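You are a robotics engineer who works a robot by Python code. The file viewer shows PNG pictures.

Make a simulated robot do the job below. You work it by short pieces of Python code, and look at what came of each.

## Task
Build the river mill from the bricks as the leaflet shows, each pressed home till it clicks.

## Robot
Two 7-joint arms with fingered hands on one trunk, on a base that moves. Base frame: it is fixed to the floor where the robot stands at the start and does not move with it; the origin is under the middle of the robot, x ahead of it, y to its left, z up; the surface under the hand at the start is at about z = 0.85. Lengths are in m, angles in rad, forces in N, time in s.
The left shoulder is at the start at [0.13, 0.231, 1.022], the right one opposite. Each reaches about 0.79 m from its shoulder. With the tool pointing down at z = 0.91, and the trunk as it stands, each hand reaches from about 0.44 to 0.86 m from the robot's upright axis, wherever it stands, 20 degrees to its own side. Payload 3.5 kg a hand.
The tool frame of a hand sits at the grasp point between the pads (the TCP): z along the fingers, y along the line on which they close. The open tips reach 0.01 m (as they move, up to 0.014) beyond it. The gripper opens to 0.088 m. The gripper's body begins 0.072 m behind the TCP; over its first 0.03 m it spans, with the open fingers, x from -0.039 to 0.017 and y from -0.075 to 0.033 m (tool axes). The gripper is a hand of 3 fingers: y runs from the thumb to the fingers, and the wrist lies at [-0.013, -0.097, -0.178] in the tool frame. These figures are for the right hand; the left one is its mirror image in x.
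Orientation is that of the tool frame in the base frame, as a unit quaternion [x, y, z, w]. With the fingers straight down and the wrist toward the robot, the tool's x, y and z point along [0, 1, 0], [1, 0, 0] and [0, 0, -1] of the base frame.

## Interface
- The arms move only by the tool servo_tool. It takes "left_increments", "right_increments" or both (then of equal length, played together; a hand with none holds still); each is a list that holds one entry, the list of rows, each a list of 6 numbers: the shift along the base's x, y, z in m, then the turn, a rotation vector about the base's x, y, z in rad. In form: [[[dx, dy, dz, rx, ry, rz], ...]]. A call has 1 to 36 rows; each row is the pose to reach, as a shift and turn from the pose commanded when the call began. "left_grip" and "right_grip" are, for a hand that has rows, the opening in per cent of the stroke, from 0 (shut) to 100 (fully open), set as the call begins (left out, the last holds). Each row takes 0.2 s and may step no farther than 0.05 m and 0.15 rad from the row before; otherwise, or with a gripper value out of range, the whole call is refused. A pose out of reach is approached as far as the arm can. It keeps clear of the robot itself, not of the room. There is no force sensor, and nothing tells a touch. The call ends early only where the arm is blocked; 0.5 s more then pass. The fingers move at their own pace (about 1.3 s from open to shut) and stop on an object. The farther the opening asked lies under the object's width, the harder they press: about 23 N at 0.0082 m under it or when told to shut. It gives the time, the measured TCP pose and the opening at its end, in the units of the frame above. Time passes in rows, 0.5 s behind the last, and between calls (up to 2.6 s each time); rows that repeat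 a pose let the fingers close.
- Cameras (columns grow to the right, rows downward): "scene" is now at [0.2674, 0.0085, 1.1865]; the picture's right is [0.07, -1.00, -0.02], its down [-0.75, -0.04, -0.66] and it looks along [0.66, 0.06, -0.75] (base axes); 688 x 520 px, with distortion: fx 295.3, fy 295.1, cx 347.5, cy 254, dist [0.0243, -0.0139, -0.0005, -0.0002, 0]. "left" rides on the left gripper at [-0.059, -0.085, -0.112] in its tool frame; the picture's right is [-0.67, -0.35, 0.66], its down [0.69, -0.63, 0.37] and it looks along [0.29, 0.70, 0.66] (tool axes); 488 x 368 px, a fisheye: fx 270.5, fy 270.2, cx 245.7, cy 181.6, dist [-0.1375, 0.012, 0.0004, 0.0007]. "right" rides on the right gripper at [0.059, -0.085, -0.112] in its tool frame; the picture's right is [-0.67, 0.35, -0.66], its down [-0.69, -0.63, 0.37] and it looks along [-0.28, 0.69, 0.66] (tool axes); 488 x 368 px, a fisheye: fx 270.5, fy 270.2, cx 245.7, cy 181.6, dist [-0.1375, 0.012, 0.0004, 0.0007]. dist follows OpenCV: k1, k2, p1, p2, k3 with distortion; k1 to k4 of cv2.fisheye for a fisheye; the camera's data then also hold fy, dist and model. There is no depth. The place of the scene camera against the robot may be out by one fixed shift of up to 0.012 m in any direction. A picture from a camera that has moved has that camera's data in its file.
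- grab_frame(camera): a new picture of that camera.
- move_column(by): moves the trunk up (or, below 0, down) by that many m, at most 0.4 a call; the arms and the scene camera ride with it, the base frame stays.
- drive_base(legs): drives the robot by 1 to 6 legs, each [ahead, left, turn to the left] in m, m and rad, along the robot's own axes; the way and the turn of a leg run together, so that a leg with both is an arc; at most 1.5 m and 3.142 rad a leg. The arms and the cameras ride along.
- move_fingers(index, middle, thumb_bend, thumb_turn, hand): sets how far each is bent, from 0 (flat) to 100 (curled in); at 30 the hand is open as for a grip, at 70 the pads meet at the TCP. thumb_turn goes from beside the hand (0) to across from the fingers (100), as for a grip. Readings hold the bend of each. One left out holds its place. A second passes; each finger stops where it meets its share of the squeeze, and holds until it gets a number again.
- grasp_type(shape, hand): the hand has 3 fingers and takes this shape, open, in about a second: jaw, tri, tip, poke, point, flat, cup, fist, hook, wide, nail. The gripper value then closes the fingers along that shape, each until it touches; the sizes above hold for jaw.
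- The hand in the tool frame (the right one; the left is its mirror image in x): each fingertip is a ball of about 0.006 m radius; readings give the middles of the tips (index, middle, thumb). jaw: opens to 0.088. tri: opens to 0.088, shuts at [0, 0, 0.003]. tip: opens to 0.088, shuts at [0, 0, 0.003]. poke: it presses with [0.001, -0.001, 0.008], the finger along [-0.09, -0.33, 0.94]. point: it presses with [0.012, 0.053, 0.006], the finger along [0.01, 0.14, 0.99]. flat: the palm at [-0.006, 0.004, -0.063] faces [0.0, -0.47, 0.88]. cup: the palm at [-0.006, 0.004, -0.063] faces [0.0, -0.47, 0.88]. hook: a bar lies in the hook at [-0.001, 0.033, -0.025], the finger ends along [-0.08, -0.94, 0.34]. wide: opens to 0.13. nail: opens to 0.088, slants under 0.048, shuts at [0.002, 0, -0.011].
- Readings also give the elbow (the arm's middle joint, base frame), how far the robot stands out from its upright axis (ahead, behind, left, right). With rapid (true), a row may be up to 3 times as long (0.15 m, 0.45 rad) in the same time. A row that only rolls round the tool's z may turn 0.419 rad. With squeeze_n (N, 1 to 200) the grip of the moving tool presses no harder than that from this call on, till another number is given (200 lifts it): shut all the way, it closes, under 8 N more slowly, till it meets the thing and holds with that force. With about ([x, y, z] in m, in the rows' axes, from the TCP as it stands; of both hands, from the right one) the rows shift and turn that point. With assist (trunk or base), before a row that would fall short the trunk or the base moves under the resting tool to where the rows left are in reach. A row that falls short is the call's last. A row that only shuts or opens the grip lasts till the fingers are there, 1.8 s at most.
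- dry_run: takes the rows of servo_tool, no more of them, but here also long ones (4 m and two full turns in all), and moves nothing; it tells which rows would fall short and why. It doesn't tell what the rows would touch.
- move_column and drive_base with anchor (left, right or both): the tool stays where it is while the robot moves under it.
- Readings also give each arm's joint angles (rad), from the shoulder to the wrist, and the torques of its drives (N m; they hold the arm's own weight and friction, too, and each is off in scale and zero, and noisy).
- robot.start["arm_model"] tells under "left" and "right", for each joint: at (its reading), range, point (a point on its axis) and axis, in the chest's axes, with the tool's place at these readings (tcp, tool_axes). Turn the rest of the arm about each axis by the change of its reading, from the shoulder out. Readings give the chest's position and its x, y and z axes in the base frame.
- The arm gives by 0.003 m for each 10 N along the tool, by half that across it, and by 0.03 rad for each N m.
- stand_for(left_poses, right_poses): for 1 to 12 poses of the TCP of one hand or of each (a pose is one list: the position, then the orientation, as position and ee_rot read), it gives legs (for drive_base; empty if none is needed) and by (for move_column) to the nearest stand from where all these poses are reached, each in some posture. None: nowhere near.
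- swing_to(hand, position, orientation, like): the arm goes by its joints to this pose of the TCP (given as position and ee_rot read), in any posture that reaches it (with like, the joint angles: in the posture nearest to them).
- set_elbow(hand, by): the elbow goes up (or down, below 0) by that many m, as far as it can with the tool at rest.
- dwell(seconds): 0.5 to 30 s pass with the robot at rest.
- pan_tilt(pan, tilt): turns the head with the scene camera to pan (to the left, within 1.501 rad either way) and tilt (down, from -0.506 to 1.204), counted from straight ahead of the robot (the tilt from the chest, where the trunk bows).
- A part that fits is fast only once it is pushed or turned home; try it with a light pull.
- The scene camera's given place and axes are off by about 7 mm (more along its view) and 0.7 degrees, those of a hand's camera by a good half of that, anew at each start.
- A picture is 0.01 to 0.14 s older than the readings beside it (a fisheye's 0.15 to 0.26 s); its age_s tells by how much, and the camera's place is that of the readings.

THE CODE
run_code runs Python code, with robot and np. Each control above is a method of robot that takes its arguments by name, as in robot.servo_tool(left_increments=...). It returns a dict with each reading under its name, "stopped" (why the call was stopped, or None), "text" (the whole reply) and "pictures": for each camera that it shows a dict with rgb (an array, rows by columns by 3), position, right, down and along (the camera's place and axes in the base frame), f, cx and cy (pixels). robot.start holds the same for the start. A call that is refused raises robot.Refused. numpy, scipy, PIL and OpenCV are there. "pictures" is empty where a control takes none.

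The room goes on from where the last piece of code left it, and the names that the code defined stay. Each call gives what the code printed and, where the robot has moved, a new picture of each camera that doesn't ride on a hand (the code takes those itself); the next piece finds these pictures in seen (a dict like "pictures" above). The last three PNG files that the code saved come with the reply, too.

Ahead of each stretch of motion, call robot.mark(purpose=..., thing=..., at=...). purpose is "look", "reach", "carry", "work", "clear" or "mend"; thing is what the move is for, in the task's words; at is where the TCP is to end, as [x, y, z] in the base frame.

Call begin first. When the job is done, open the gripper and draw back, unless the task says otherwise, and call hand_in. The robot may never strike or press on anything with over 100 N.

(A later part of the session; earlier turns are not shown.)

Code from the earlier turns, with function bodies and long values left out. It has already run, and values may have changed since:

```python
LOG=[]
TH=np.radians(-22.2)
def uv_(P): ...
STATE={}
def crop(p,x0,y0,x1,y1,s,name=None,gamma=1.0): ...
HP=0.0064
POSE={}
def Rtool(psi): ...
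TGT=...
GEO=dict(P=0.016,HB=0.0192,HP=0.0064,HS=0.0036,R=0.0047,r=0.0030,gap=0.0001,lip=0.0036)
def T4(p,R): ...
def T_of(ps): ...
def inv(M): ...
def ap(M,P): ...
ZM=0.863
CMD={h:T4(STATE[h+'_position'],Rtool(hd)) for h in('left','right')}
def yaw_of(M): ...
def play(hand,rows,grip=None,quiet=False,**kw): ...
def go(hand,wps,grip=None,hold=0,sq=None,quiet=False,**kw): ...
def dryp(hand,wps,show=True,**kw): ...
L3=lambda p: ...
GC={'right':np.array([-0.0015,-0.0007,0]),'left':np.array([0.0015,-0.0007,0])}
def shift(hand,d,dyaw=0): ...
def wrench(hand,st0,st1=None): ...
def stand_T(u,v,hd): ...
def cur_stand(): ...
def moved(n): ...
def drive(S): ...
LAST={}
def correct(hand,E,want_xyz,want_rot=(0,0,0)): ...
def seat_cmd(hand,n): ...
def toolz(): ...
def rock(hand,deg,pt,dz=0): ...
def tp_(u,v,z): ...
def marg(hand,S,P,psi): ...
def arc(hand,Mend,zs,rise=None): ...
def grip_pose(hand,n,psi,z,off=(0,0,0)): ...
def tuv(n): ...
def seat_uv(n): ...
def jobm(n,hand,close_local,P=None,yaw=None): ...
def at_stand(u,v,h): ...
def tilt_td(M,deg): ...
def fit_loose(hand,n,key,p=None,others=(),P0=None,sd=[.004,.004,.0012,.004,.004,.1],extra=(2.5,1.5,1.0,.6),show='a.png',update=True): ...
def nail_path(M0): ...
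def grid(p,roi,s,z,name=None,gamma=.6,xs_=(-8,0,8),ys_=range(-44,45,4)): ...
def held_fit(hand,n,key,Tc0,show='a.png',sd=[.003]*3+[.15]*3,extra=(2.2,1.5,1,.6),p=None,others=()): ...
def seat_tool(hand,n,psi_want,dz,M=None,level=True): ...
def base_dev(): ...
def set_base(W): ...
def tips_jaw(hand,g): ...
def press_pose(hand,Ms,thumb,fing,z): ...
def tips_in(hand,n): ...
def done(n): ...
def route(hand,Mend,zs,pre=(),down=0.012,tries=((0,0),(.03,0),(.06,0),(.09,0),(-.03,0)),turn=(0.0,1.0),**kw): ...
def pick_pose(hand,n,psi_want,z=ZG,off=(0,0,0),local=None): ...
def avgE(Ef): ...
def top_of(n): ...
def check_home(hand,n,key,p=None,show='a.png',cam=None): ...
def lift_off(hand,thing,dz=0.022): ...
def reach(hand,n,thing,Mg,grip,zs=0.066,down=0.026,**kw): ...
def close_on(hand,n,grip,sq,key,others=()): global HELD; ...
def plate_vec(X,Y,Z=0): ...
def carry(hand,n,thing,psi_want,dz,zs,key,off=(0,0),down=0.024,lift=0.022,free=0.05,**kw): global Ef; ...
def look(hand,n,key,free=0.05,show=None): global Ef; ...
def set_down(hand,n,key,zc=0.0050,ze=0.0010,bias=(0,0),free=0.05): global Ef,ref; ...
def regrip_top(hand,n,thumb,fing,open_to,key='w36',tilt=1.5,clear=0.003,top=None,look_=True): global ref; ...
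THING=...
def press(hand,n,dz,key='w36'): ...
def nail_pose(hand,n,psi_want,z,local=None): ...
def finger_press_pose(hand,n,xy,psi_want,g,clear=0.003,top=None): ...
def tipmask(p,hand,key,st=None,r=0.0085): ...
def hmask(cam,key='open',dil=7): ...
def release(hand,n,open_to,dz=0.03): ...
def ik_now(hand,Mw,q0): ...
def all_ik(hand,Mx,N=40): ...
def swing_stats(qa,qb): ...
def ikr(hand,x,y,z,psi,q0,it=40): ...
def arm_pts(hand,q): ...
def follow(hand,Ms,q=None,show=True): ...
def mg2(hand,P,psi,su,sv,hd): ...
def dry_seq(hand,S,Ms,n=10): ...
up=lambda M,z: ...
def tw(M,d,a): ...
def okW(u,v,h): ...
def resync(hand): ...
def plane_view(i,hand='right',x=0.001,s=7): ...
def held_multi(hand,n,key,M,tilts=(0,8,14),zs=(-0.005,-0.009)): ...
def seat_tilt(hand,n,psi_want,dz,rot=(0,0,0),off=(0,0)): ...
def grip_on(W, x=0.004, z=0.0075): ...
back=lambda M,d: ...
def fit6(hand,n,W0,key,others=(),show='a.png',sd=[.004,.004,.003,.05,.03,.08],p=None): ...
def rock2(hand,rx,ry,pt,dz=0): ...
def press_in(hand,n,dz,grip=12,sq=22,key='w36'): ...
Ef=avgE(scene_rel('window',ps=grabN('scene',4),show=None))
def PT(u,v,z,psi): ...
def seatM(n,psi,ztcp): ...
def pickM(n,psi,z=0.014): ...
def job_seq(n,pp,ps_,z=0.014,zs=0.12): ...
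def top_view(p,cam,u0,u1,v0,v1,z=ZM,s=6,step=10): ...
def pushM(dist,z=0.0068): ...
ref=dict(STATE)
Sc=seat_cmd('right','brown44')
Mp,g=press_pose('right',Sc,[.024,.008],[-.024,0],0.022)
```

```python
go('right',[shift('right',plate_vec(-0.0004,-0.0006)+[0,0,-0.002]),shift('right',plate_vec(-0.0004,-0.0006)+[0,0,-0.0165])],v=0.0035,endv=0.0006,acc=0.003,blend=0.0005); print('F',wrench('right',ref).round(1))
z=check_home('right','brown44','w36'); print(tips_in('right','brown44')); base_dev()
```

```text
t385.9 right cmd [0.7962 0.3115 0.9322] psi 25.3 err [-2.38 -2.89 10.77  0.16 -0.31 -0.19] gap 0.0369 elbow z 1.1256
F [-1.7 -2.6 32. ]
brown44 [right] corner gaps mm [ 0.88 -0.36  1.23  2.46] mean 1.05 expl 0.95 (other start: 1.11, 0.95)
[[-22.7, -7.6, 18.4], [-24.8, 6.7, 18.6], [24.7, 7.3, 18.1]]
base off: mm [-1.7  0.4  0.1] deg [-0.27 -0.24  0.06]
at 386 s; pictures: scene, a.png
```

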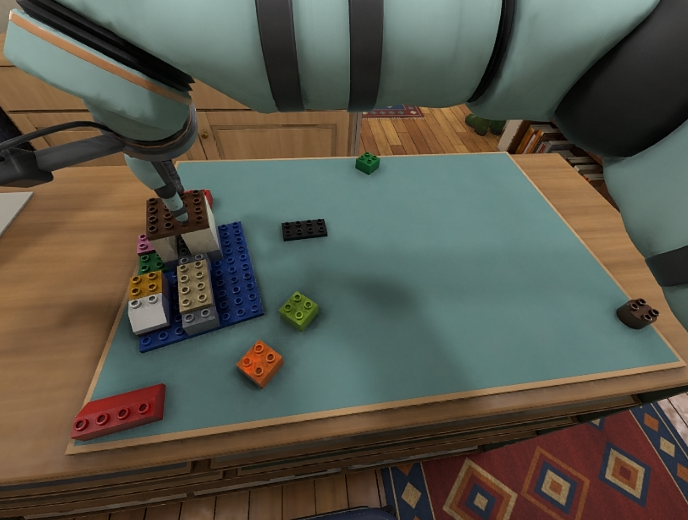

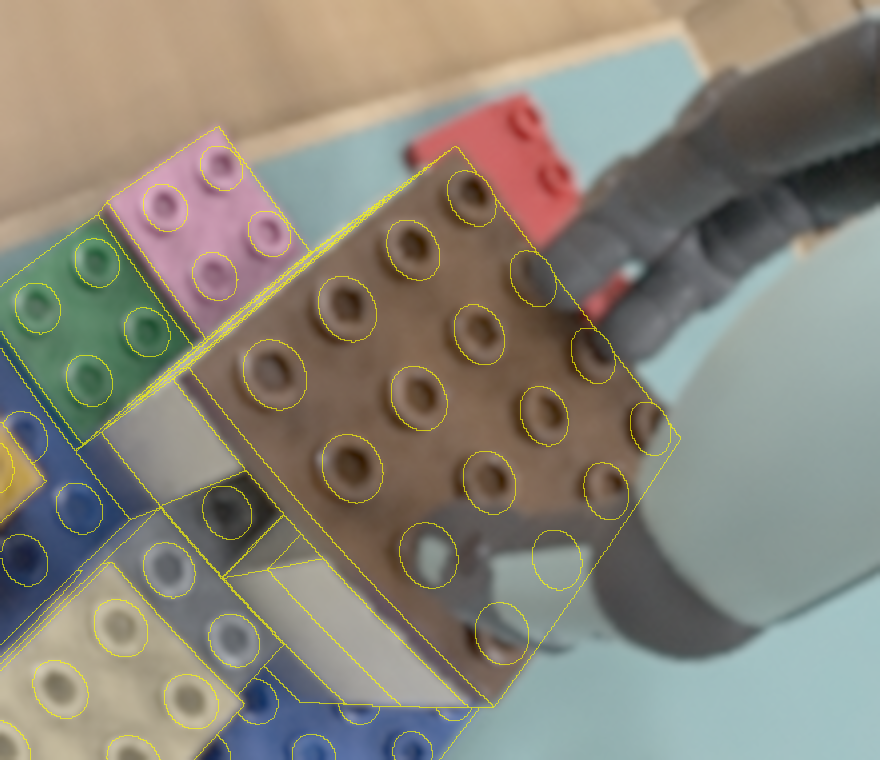

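```python
go('right',[rock2('right',-1.8,3.0,[0.002,-0.008,0.008],0.0018)],v=0.003,w=0.025,endv=0.001,acc=0.002); print('F',wrench('right',ref).round(1))
z=check_home('right','brown44','w36'); print(tips_in('right','brown44')); base_dev()
```

```text
t387.1 right cmd [0.7964 0.3111 0.9301] psi 25.4 err [-0.65 -3.29 13.14  0.07 -1.3   0.09] gap 0.0354 elbow z 1.1189
F [ 0.4 -0.5 34.4]
brown44 [right] corner gaps mm [-0.56 -0.8  -0.88 -0.64] mean -0.72 expl 0.95 (other start: 2.51, 0.88)
[[-23.0, -6.8, 15.5], [-26.2, 7.3, 16.7], [23.8, 8.1, 16.3]]
base off: mm [0.  1.1 0.5] deg [-0.2  -0.26 -0.  ]
at 387 s; pictures: scene, a.png
```

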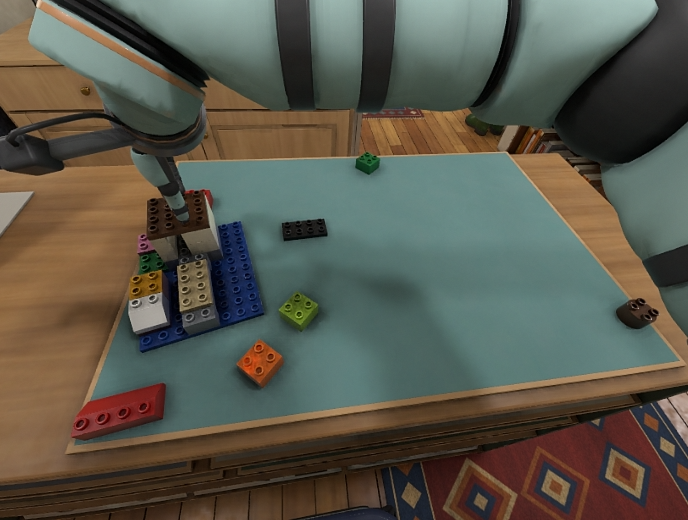

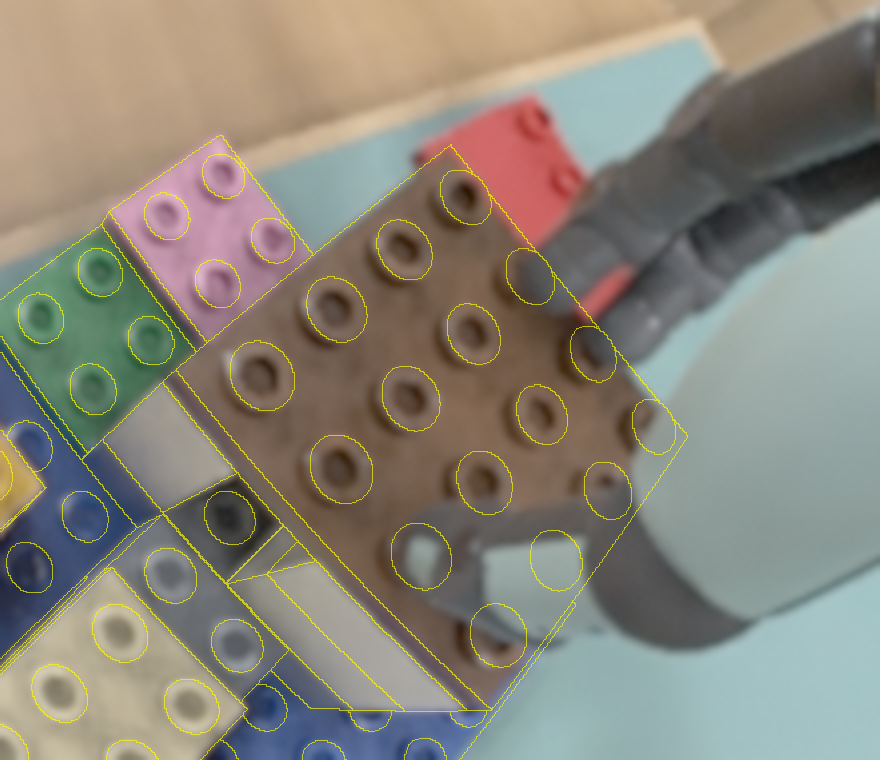

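```python
lift_off('right',THING['brown44'],0.034); z=check_home('right','brown44','w36',show=None); check_home('right','brown44','w36',cam='scene',show='b.png')
assert abs(z).max()<1.0
set_base(LAST['Tb_world']); done('brown44')
print(GEO, GC)
Sn=stand_T(.055,.62,10)
Mg=pick_pose('right','redF',-89,z=0.014,local=0,off=(-0.002,0,0)); print(np.degrees(yaw_of(Mg)-TH),(inv(Mg)@T_of(POSE['redF'])).round(4))
Mpre=cur_stand()@inv(Sn)@up(Mg,0.075)
robot.mark(purpose='reach',thing=THING['redF'],at=L3(Mg[:3,3]))
wp=route('right',Mpre,ZM+0.108,down=0,endv=0.006,blend=0.01); go('right',wp,grip=88,sq=200,endv=0.006,blend=0.01)
drive(Sn); resync('left'); resync('right')
M,Wc=fit_loose('right','redF','w72')
```

```text
brown44 [right] corner gaps mm [-0.66 -0.44 -0.38 -0.6 ] mean -0.52 expl 0.95 (other start: -0.46, 0.95)
brown44 [scene] corner gaps mm [0.16 0.26 0.33 0.22] mean 0.24 expl 0.96 (other start: 0.16, 0.96)
done: ['greenP', 'brownP', 'greyA', 'greyB', 'pink', 'yellow', 'white', 'arch', 'tan', 'creamB', 'creamA', 'window', 'brown44']
{'P': 0.016, 'HB': 0.0192, 'HP': 0.0064, 'HS': 0.0037, 'R': 0.0047, 'r': 0.0032, 'gap': 0.0001, 'lip': 0.006} {'right': array([-0.0015, -0.0007,  0.    ]), 'left': array([ 0.0015, -0.0007,  0.    ])}
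-88.81006269629626 [[-0.      1.      0.     -0.0035]
 [ 1.     -0.      0.     -0.0007]
 [ 0.      0.     -1.      0.014 ]
 [ 0.      0.      0.      1.    ]]
t393.1 right cmd [0.7878 0.0221 0.9478] psi -98.7 err [-1.3  -1.57 -1.13  0.3  -0.2   0.02] gap 0.0787 elbow z 1.1454
drive [-0.005  0.183  0.174] None [0.0498 0.6212] 10.11 [array([ 4.7, -2.6, -1.4, -0.3,  0.2, -0. ]), array([ 1.5, -6.6, -0.8, -0.1, -0.5,  0.2])]
resync left [ 4.3 -3.9 -1.5] 0.05
resync right [ 1.5 -6.6 -0. ] 0.08
redF in tool [-4.4 -5.7 88.7] table [0.7062 0.6161 0.8591] yaw -89.1 cmd frame [0.7056 0.6162 0.8592] expl 0.92 moved [-3.1 -1.7  0.3  0.5 -0.1 -0.2]
at 395 s; pictures: scene, b.png, a.png
```

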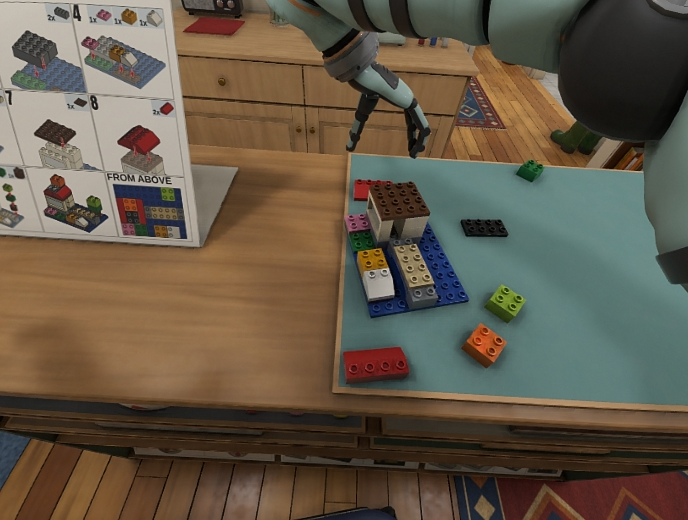

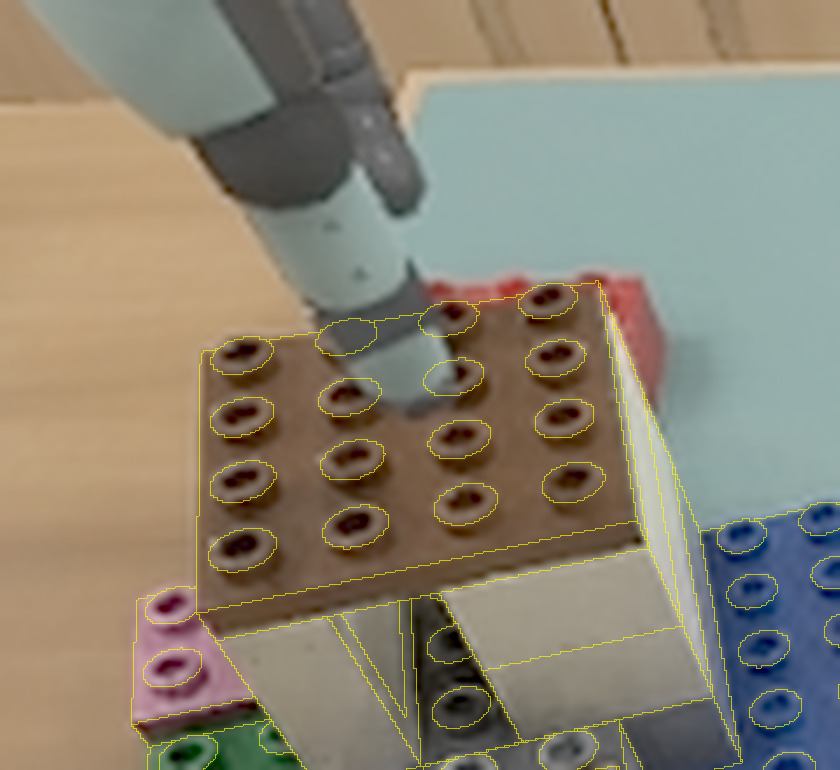

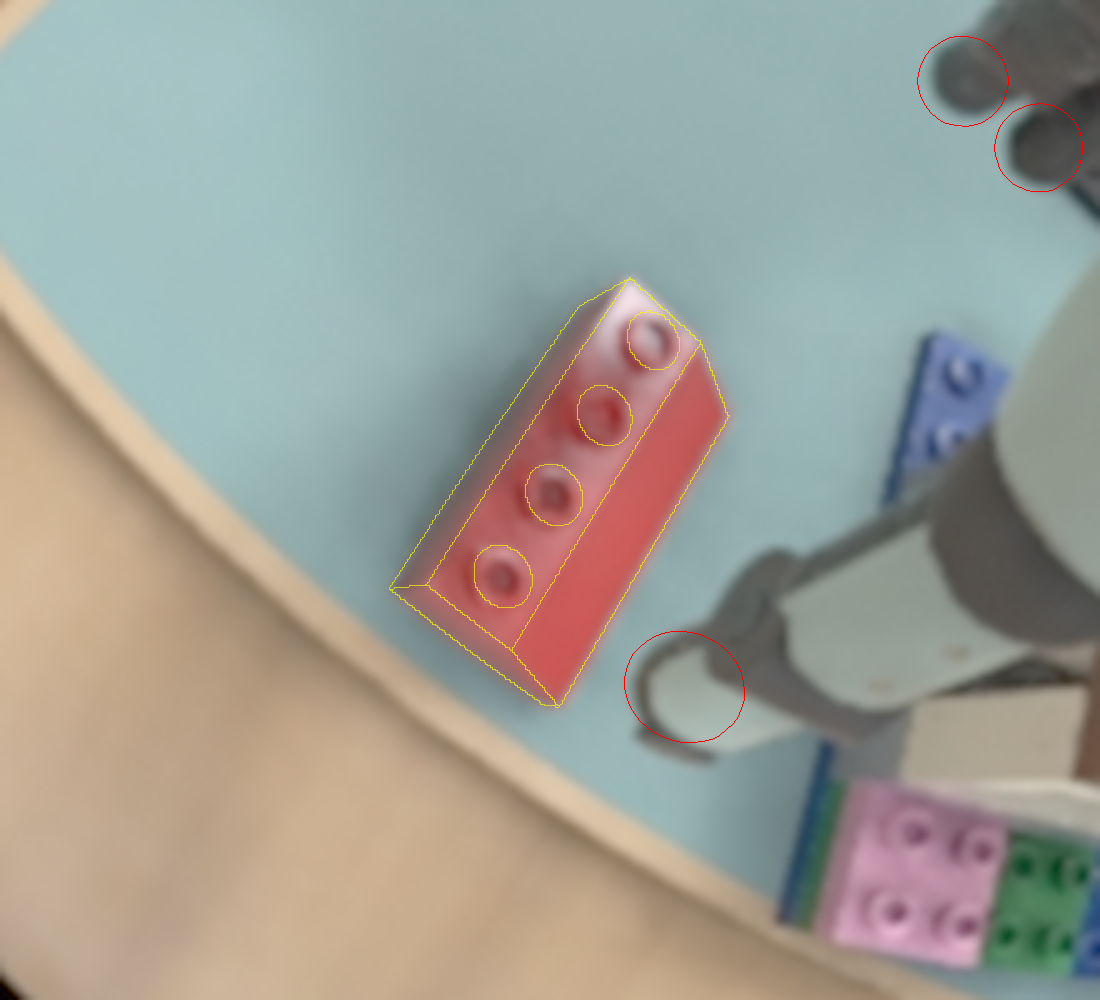

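```python
def goto_grip(hand,M,want,turn_to=None,**kw):
    """move so that the part, now at M in the tool, comes to want (xyz in the tool) and square to the tool"""
    a=(np.arctan2(M[1,0],M[0,0])+np.pi/4)%(np.pi/2)-np.pi/4; Wc=CMD[hand]@M; R=Rtool(yaw_of(CMD[hand])-a); p=Wc[:3,3].copy(); p[2]=0.5*(p[2]+ZM); return T4(p-R@np.array(want),R)
Mg=goto_grip('right',M,[-0.0035,0.0003,0.0142]); pk=dict(v=0.025,acc=0.01,endv=0.001,blend=0.005)
assert 'every' in dryp('right',[up(Mg,.04),Mg],**pk); go('right',[up(Mg,.04),Mg],**pk)
M,Wc=fit_loose('right','redF','w72'); print((ap(inv(M),np.array(STATE['right_fingertips']))*1e3).round(1),STATE['right_joint angles'])
```

```text
7 rows: every row is in reach
t397.6 right cmd [0.8895 0.303  0.8732] psi -89.1 err [-0.88  0.15  0.31 -0.06 -0.34  0.05] gap 0.0787 elbow z 1.1074
redF in tool [-2.3  2.1 15.1] table [0.7082 0.614  0.8596] yaw -89.1 cmd frame [0.7068 0.6144 0.8581] expl 0.90 moved [ 2.1  2.   0.7 -0.   0.1 -0. ]
[[ 42.4   7.1  11.3]
 [ 42.9  -7.1  12.3]
 [-48.2   2.3  11.7]] [2.213, 0.452, -1.943, 0.899, -2.182, 2.34, -1.539]
at 398 s; pictures: scene, a.png
```

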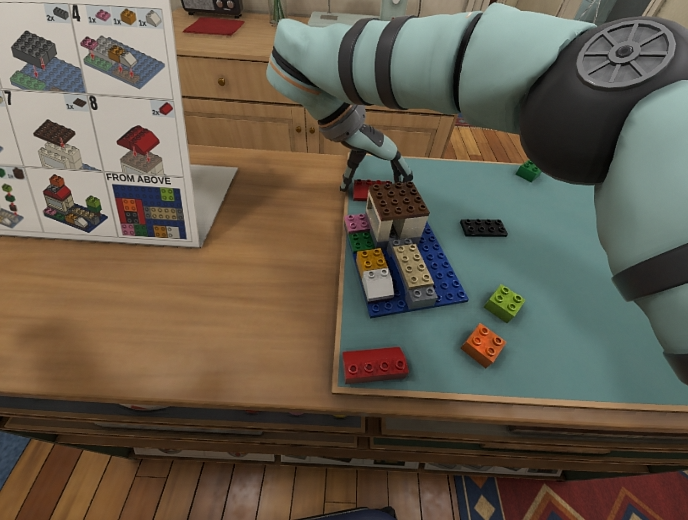

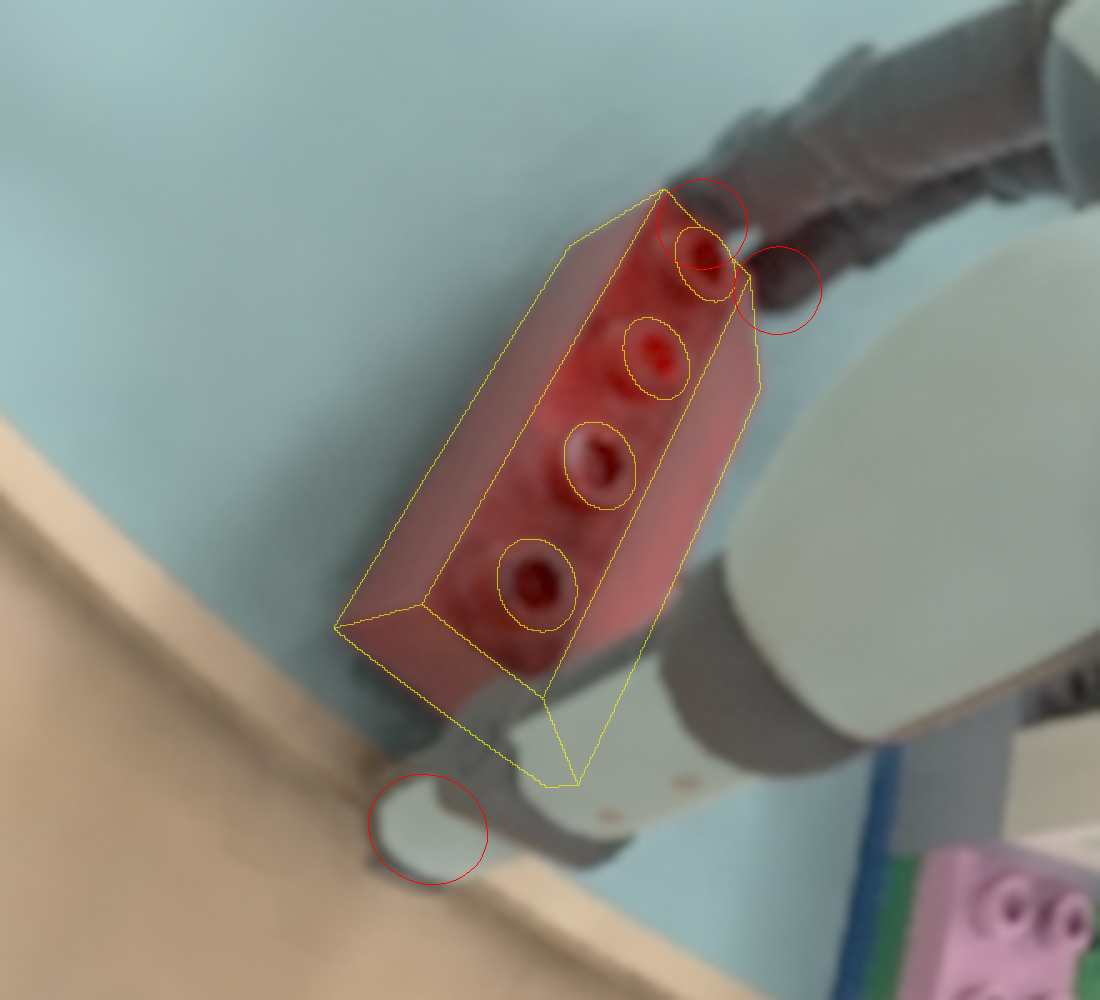

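```python
go('right',[CMD['right']@T4([0.0013,0.002,0.0013],np.eye(3))],endv=0.004,quiet=True)
play('right',[[0]*6],grip=56,squeeze_n=9)
HELD=held_fit('right','redF','w72',T4([-0.0013,-0.002,-0.0013],np.eye(3))@M,sd=[.003]*3+[.05]*3,extra=(1.8,1,.6),show='b.png'); moved('redF')
assert 0.055<STATE['right_finger_gap']<0.066
Mh=seat_tilt('right','redF',-76,0.010); print(uv_(Mh[:3,3]),Mh[:3,2],np.degrees(yaw_of(Mh)-TH))
robot.mark(purpose='carry',thing=THING['redF'],at=L3(Mh[:3,3]-[0,0,.007]))
pk=dict(endv=0.0006,blend=0.006)
wp=route('right',Mh,ZM+0.108,pre=[shift('right',[0,0,0.078])],down=0.008,**pk); go('right',wp,**pk)
look('right','redF','w72',free=0.08,show='b.png'); base_dev(); print(tips_in('right','redF'),STATE['right_joint angles'])
```

```text
t399.3 right cmd [0.89   0.3006 0.8719] psi -89.1 err [ 0.13  0.08  1.01 -0.06 -0.34  0.05] gap 0.0633 elbow z 1.1038
redF in tool mm [-4.05 -0.06 13.85] up axis deg [0.1 0.2] x axis 90.8 expl 0.84 tips in part [[34.3, 9.5, 9.4], [34.8, -3.1, 10.8], [-35.1, 3.9, 11.5]]
[[0.6071 0.5861 0.9531]] [ 0.0008 -0.0029 -1.    ] -75.2270463856614
t401.2 right cmd [0.7836 0.3132 0.9531] psi -75.2 err [ 0.34  0.37  0.51  0.15 -0.18 -0.03] gap 0.0625 elbow z 1.1937
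redF vs seat dXYZ [-2.87 -0.8  12.13] rot [0.51 0.8  0.35] expl 0.95 sd mm [[0.02, 0.03, 0.06], [0.18, 0.09, 0.2]] | base shift [ 1.1  0.3 -1.5 -0.2 -0.1 -0.3]
   in tool [-3.57 -1.19 13.06] tilt [-0.3 -0.3]
   scene dXYZ [-2.94 -0.32 10.25] rot [ 0.01 -2.37 -0.14] expl 0.94 chi 5.1 => fused [-2.41 -0.3  11.07] +- [0.16 0.21 0.26]
base off: mm [ 1.2 -0.  -1.5] deg [-0.16 -0.06 -0.26]
[[-12.0, 34.6, 20.8], [0.6, 35.1, 22.2], [-6.5, -36.1, 22.2]] [2.459, 0.799, -1.84, 1.63, -2.178, 2.389, -1.414]
at 401 s; pictures: scene, a.png, b.png
```

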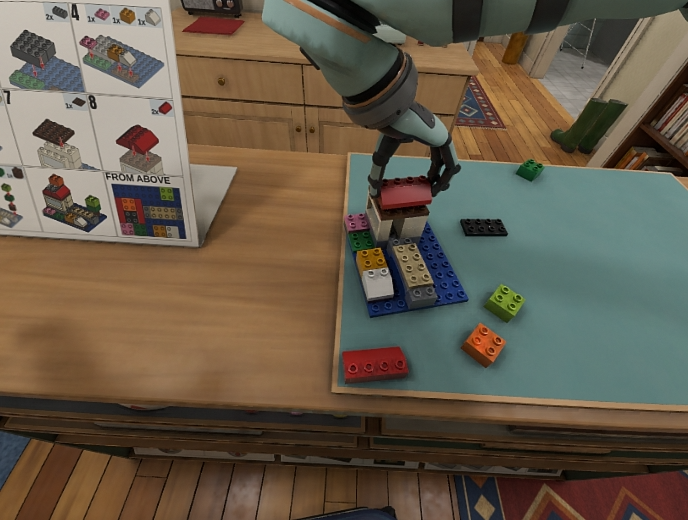

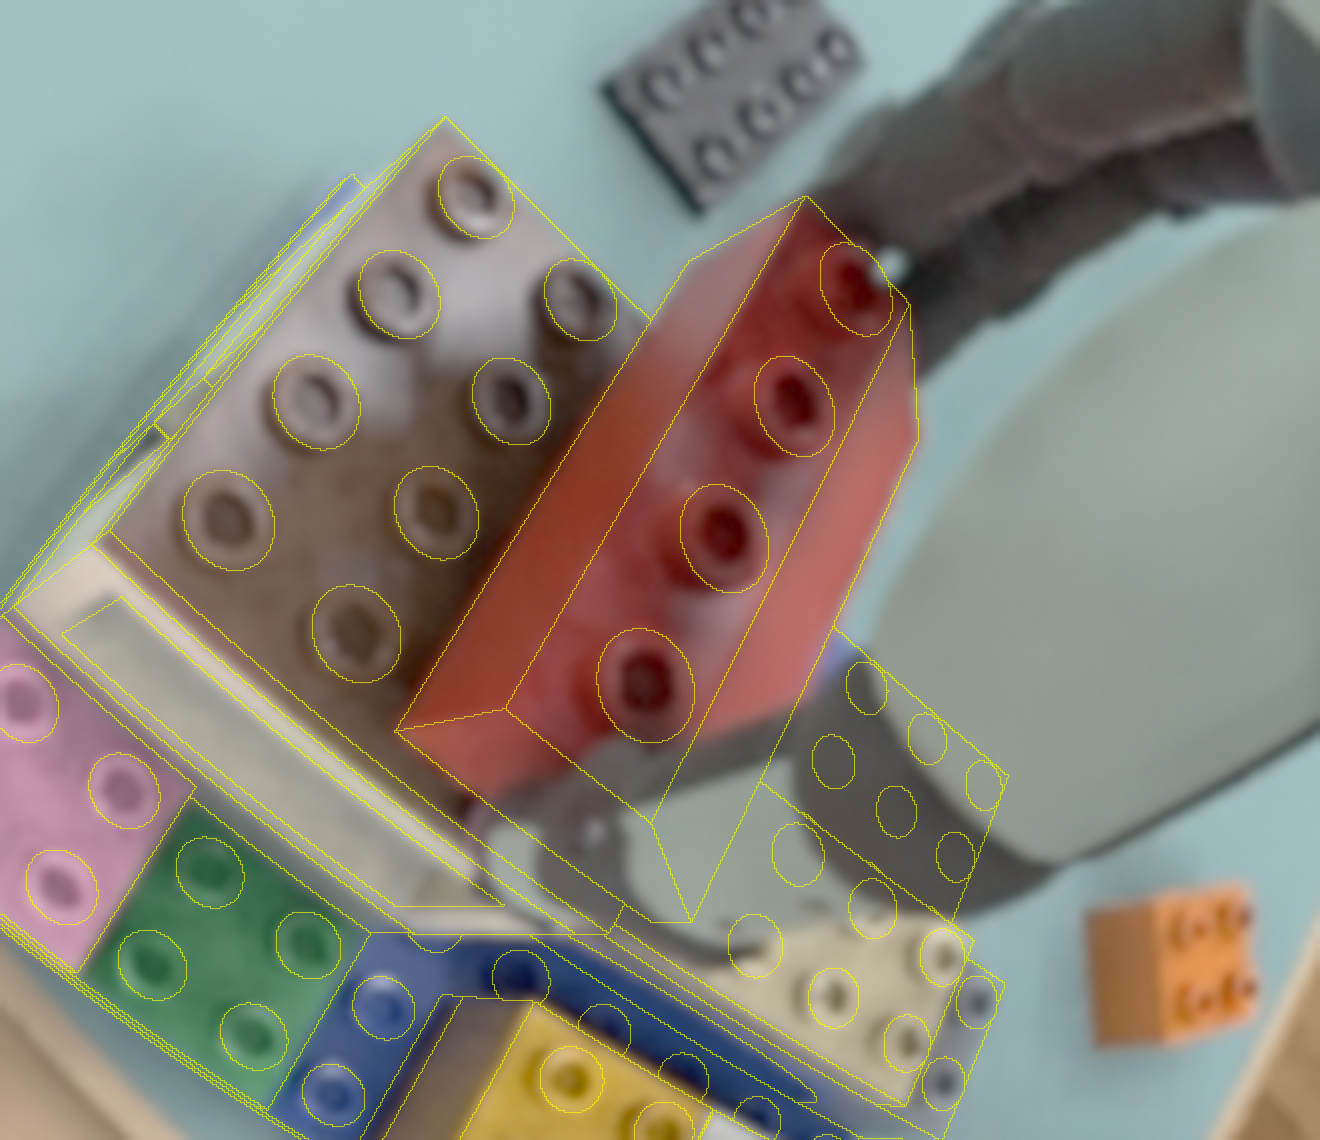

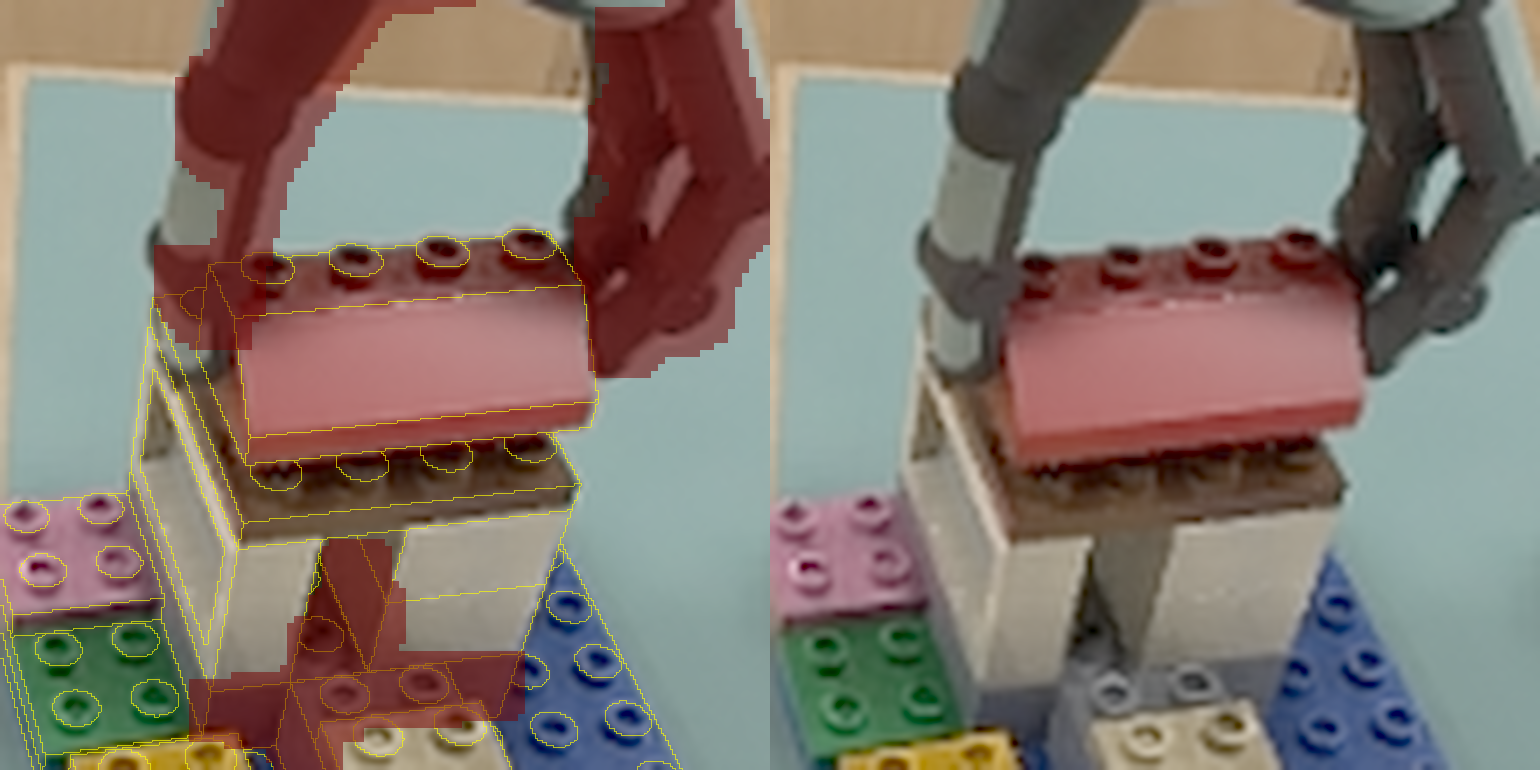

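```python
Ef[:3,:3]=LAST['E'][:3,:3]; ref=dict(STATE)
go('right',[correct('right',Ef,[0,0,0.008]),correct('right',Ef,[0,0,0.0058])],v=0.004,acc=0.004,endv=0.001,blend=0.0005); print('F',wrench('right',ref).round(1))
look('right','redF','w72',free=0.08,show=None); base_dev()
p4=LOG[4]['p']; crop(p4,190,245,545,395,4,'b.png',.9)
```

```text
t402.1 right cmd [0.7813 0.3131 0.9477] psi -75.6 err [-0.11 -1.2  -0.95  0.04 -0.25 -0.14] gap 0.0625 elbow z 1.1898
F [-0.9 -0.5  0.6]
redF vs seat dXYZ [0.82 0.14 6.48] rot [-0.59 -0.19 -0.47] expl 0.95 sd mm [[0.02, 0.03, 0.06], [0.18, 0.1, 0.2]] | base shift [ 0.7 -0.3 -0.9 -0.  -0.1  0.1]
   in tool [-3.6  -1.26 13.03] tilt [-0.2  0.2]
   scene dXYZ [0.34 0.64 4.84] rot [-0.58 -2.67 -0.79] expl 0.94 chi 2.6 => fused [1.13 0.44 5.8 ] +- [0.16 0.2  0.26]
base off: mm [ 0.8 -0.3 -0.9] deg [-0.01 -0.07  0.07]
at 402 s; pictures: scene, a.png, b.png
```

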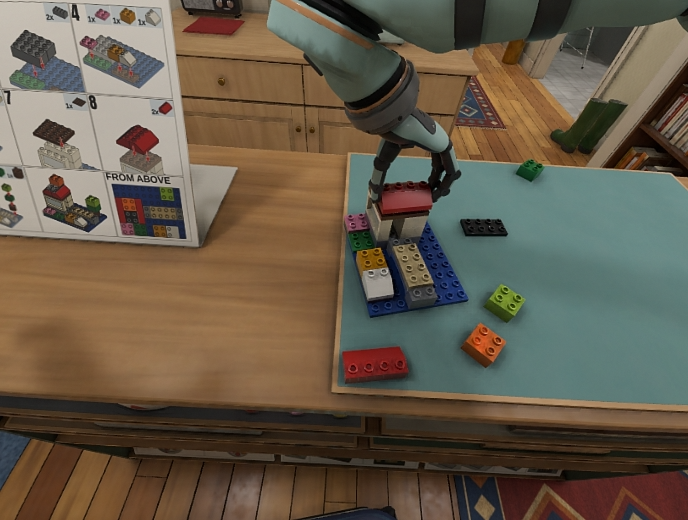

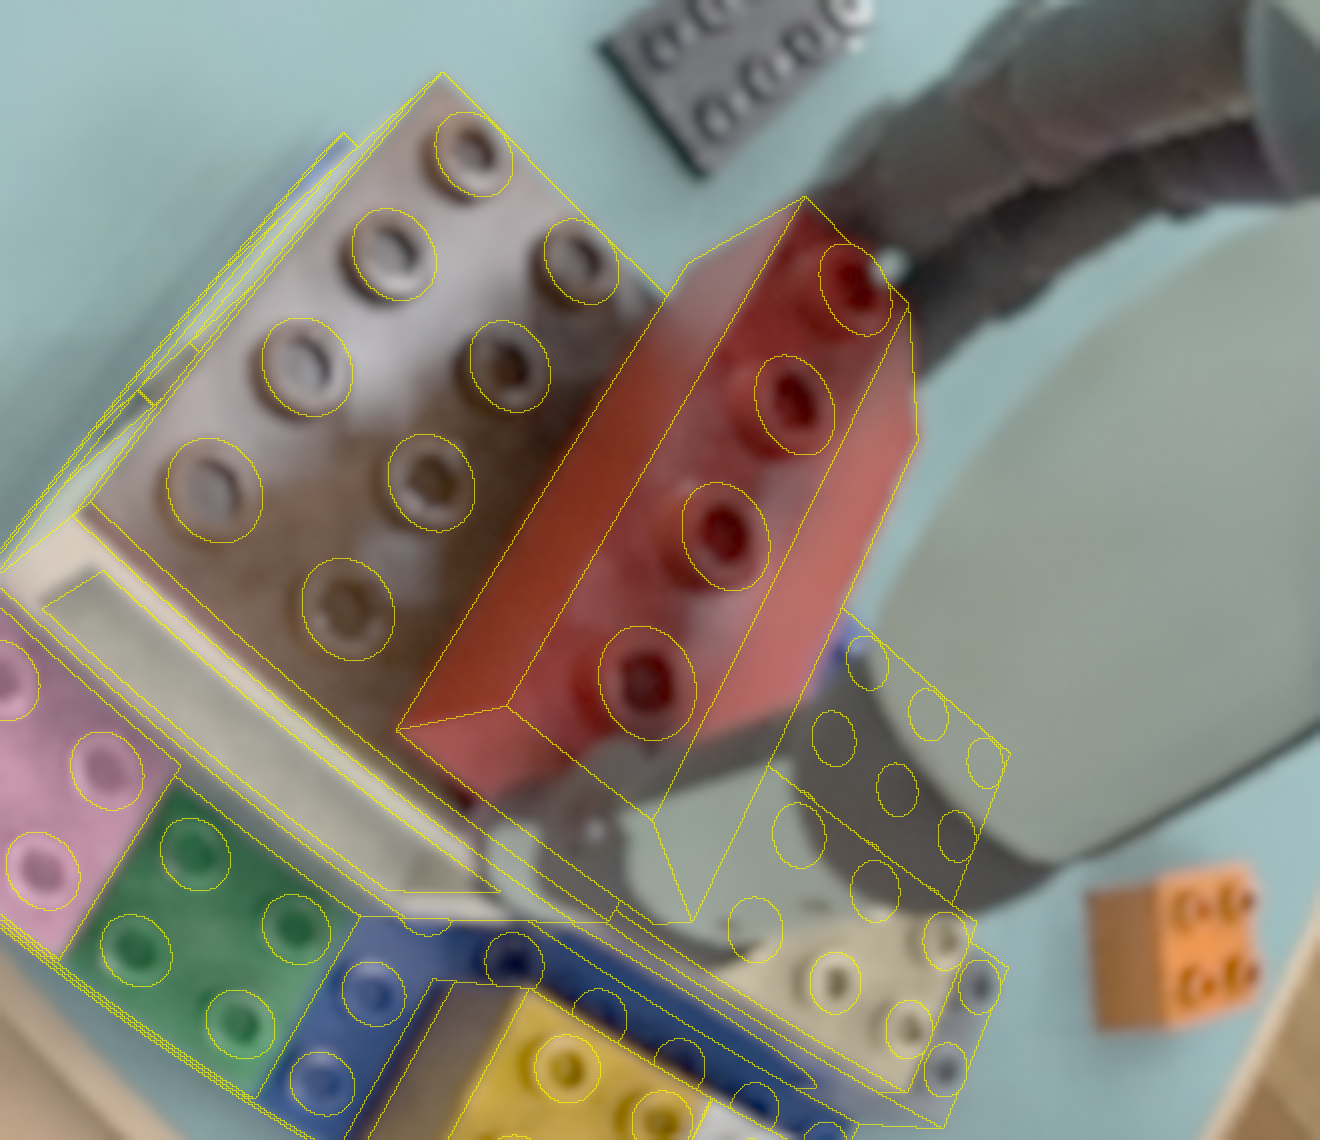

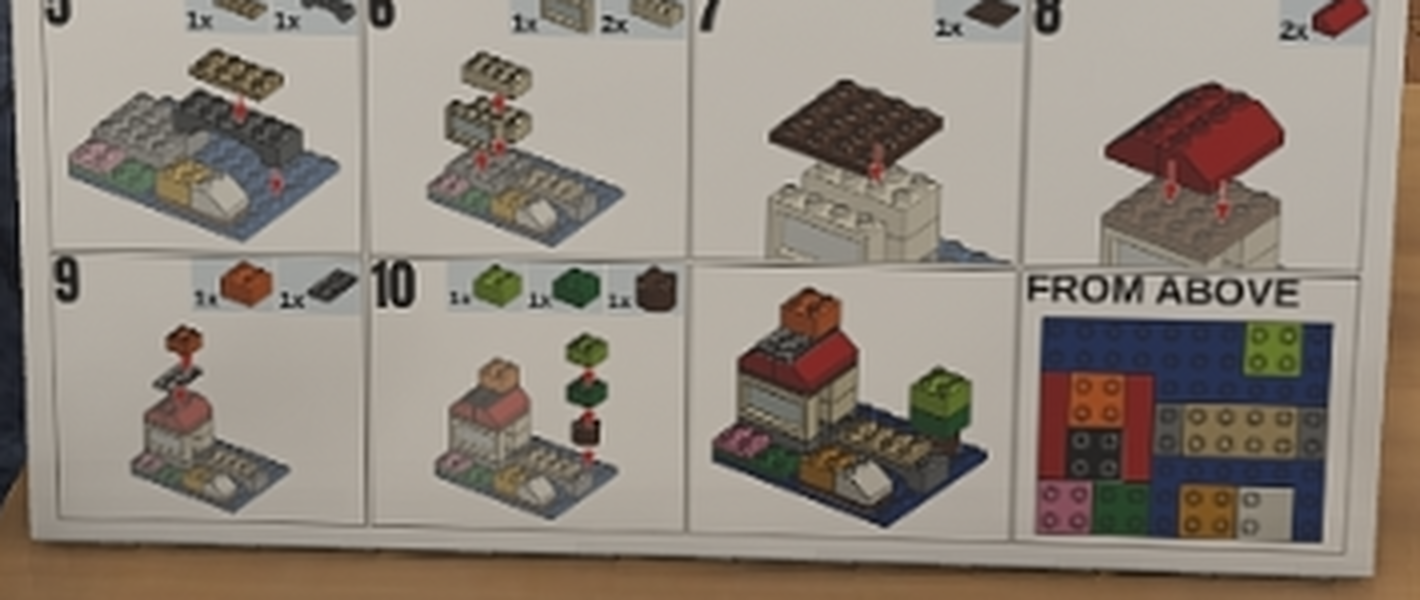

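```python
Ef[:3,:3]=LAST['E'][:3,:3]; Ef[:3,3]=[0.0009,0.0003,0.0060]
set_down('right','redF','w72',zc=0.0050,ze=0.0012); base_dev()
```

```text
t402.9 right cmd [0.7822 0.3134 0.943 ] psi -75.1 err [-1.33  0.36  1.43 -0.18 -0.54 -0.03] gap 0.0616 elbow z 1.1894
F [ 0.8 -0.2  7.3]
redF vs seat dXYZ [0.01 0.06 3.22] rot [ 0.4   0.56 -0.11] expl 0.95 sd mm [[0.02, 0.03, 0.05], [0.25, 0.13, 0.25]] | base shift [ 0.   0.1 -0.3 -0.1 -0.  -0. ]
   scene dXYZ [-0.91  0.82  2.4 ] rot [ 0.29 -1.97 -0.36] expl 0.94 chi 0.6 => fused [0.04 0.17 3.18] +- [0.17 0.22 0.27]
tips [[-9.3, 35.0, 11.9], [3.3, 35.5, 13.4], [-3.5, -35.3, 13.2]]
base off: mm [ 0.3 -1.3 -0.7] deg [-0.24 -0.06 -0.12]
at 403 s; pictures: scene, a.png
```

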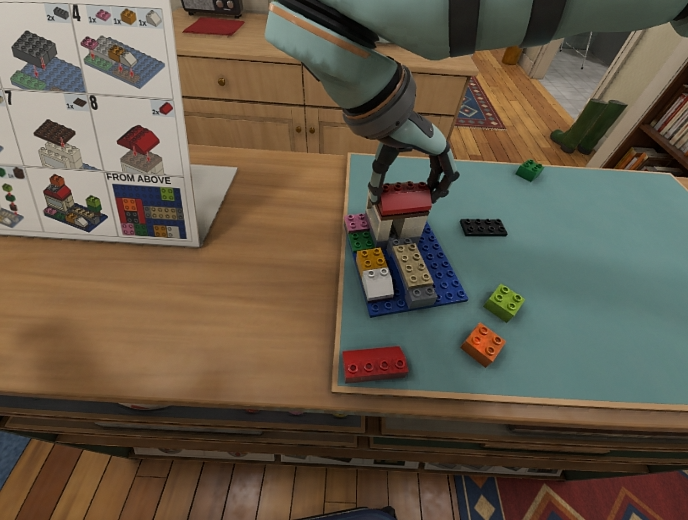

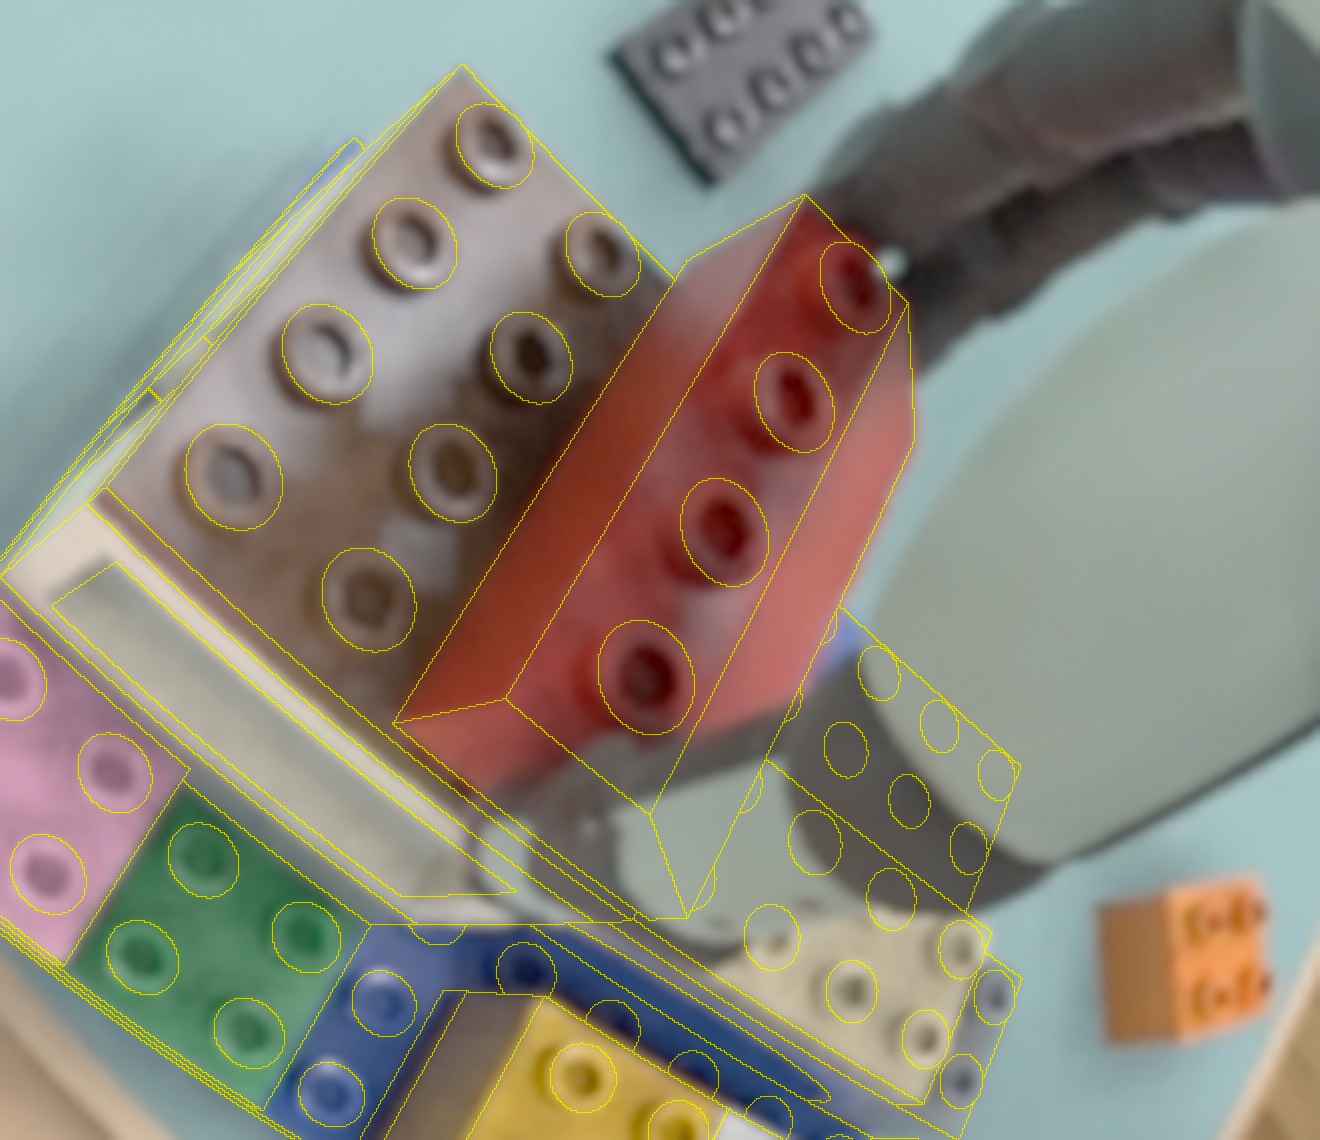

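```python
robot.mark(purpose='work',thing=THING['redF']+' (press home)',at=L3(CMD['right'][:3,3]-[0,0,0.003]))
go('right',[shift('right',[0,0,-0.003]),rock2('right',0,1.5,[0,0,0.003],0.0115)],grip=50,sq=22,v=0.003,endv=0.0007,acc=0.0015,blend=0.0005); print('F',wrench('right',ref).round(1))
z=check_home('right','redF','w72'); print(tips_in('right','redF')); base_dev(); check_home('right','redF','w72',cam='scene',show='b.png')
```

```text
t404.1 right cmd [0.7822 0.3135 0.9315] psi -75.1 err [-1.45  0.05  7.03  0.13 -0.79  0.09] gap 0.0566 elbow z 1.1835
F [ 2.3  1.3 25.9]
redF [right] corner gaps mm [-0.07  0.13  0.26  0.06] mean 0.09 expl 0.87 (other start: 1.00, 0.79)
[[-9.6, 34.6, 7.3], [4.9, 34.8, 9.1], [-3.2, -35.2, 7.3]]
base off: mm [ 0.4  0.8 -0.1] deg [-0.16  0.48 -0.2 ]
redF [scene] corner gaps mm [ 0.83  0.16 -0.96 -0.29] mean -0.07 expl 0.95 (other start: -0.13, 0.95)
at 404 s; pictures: scene, a.png, b.png
```

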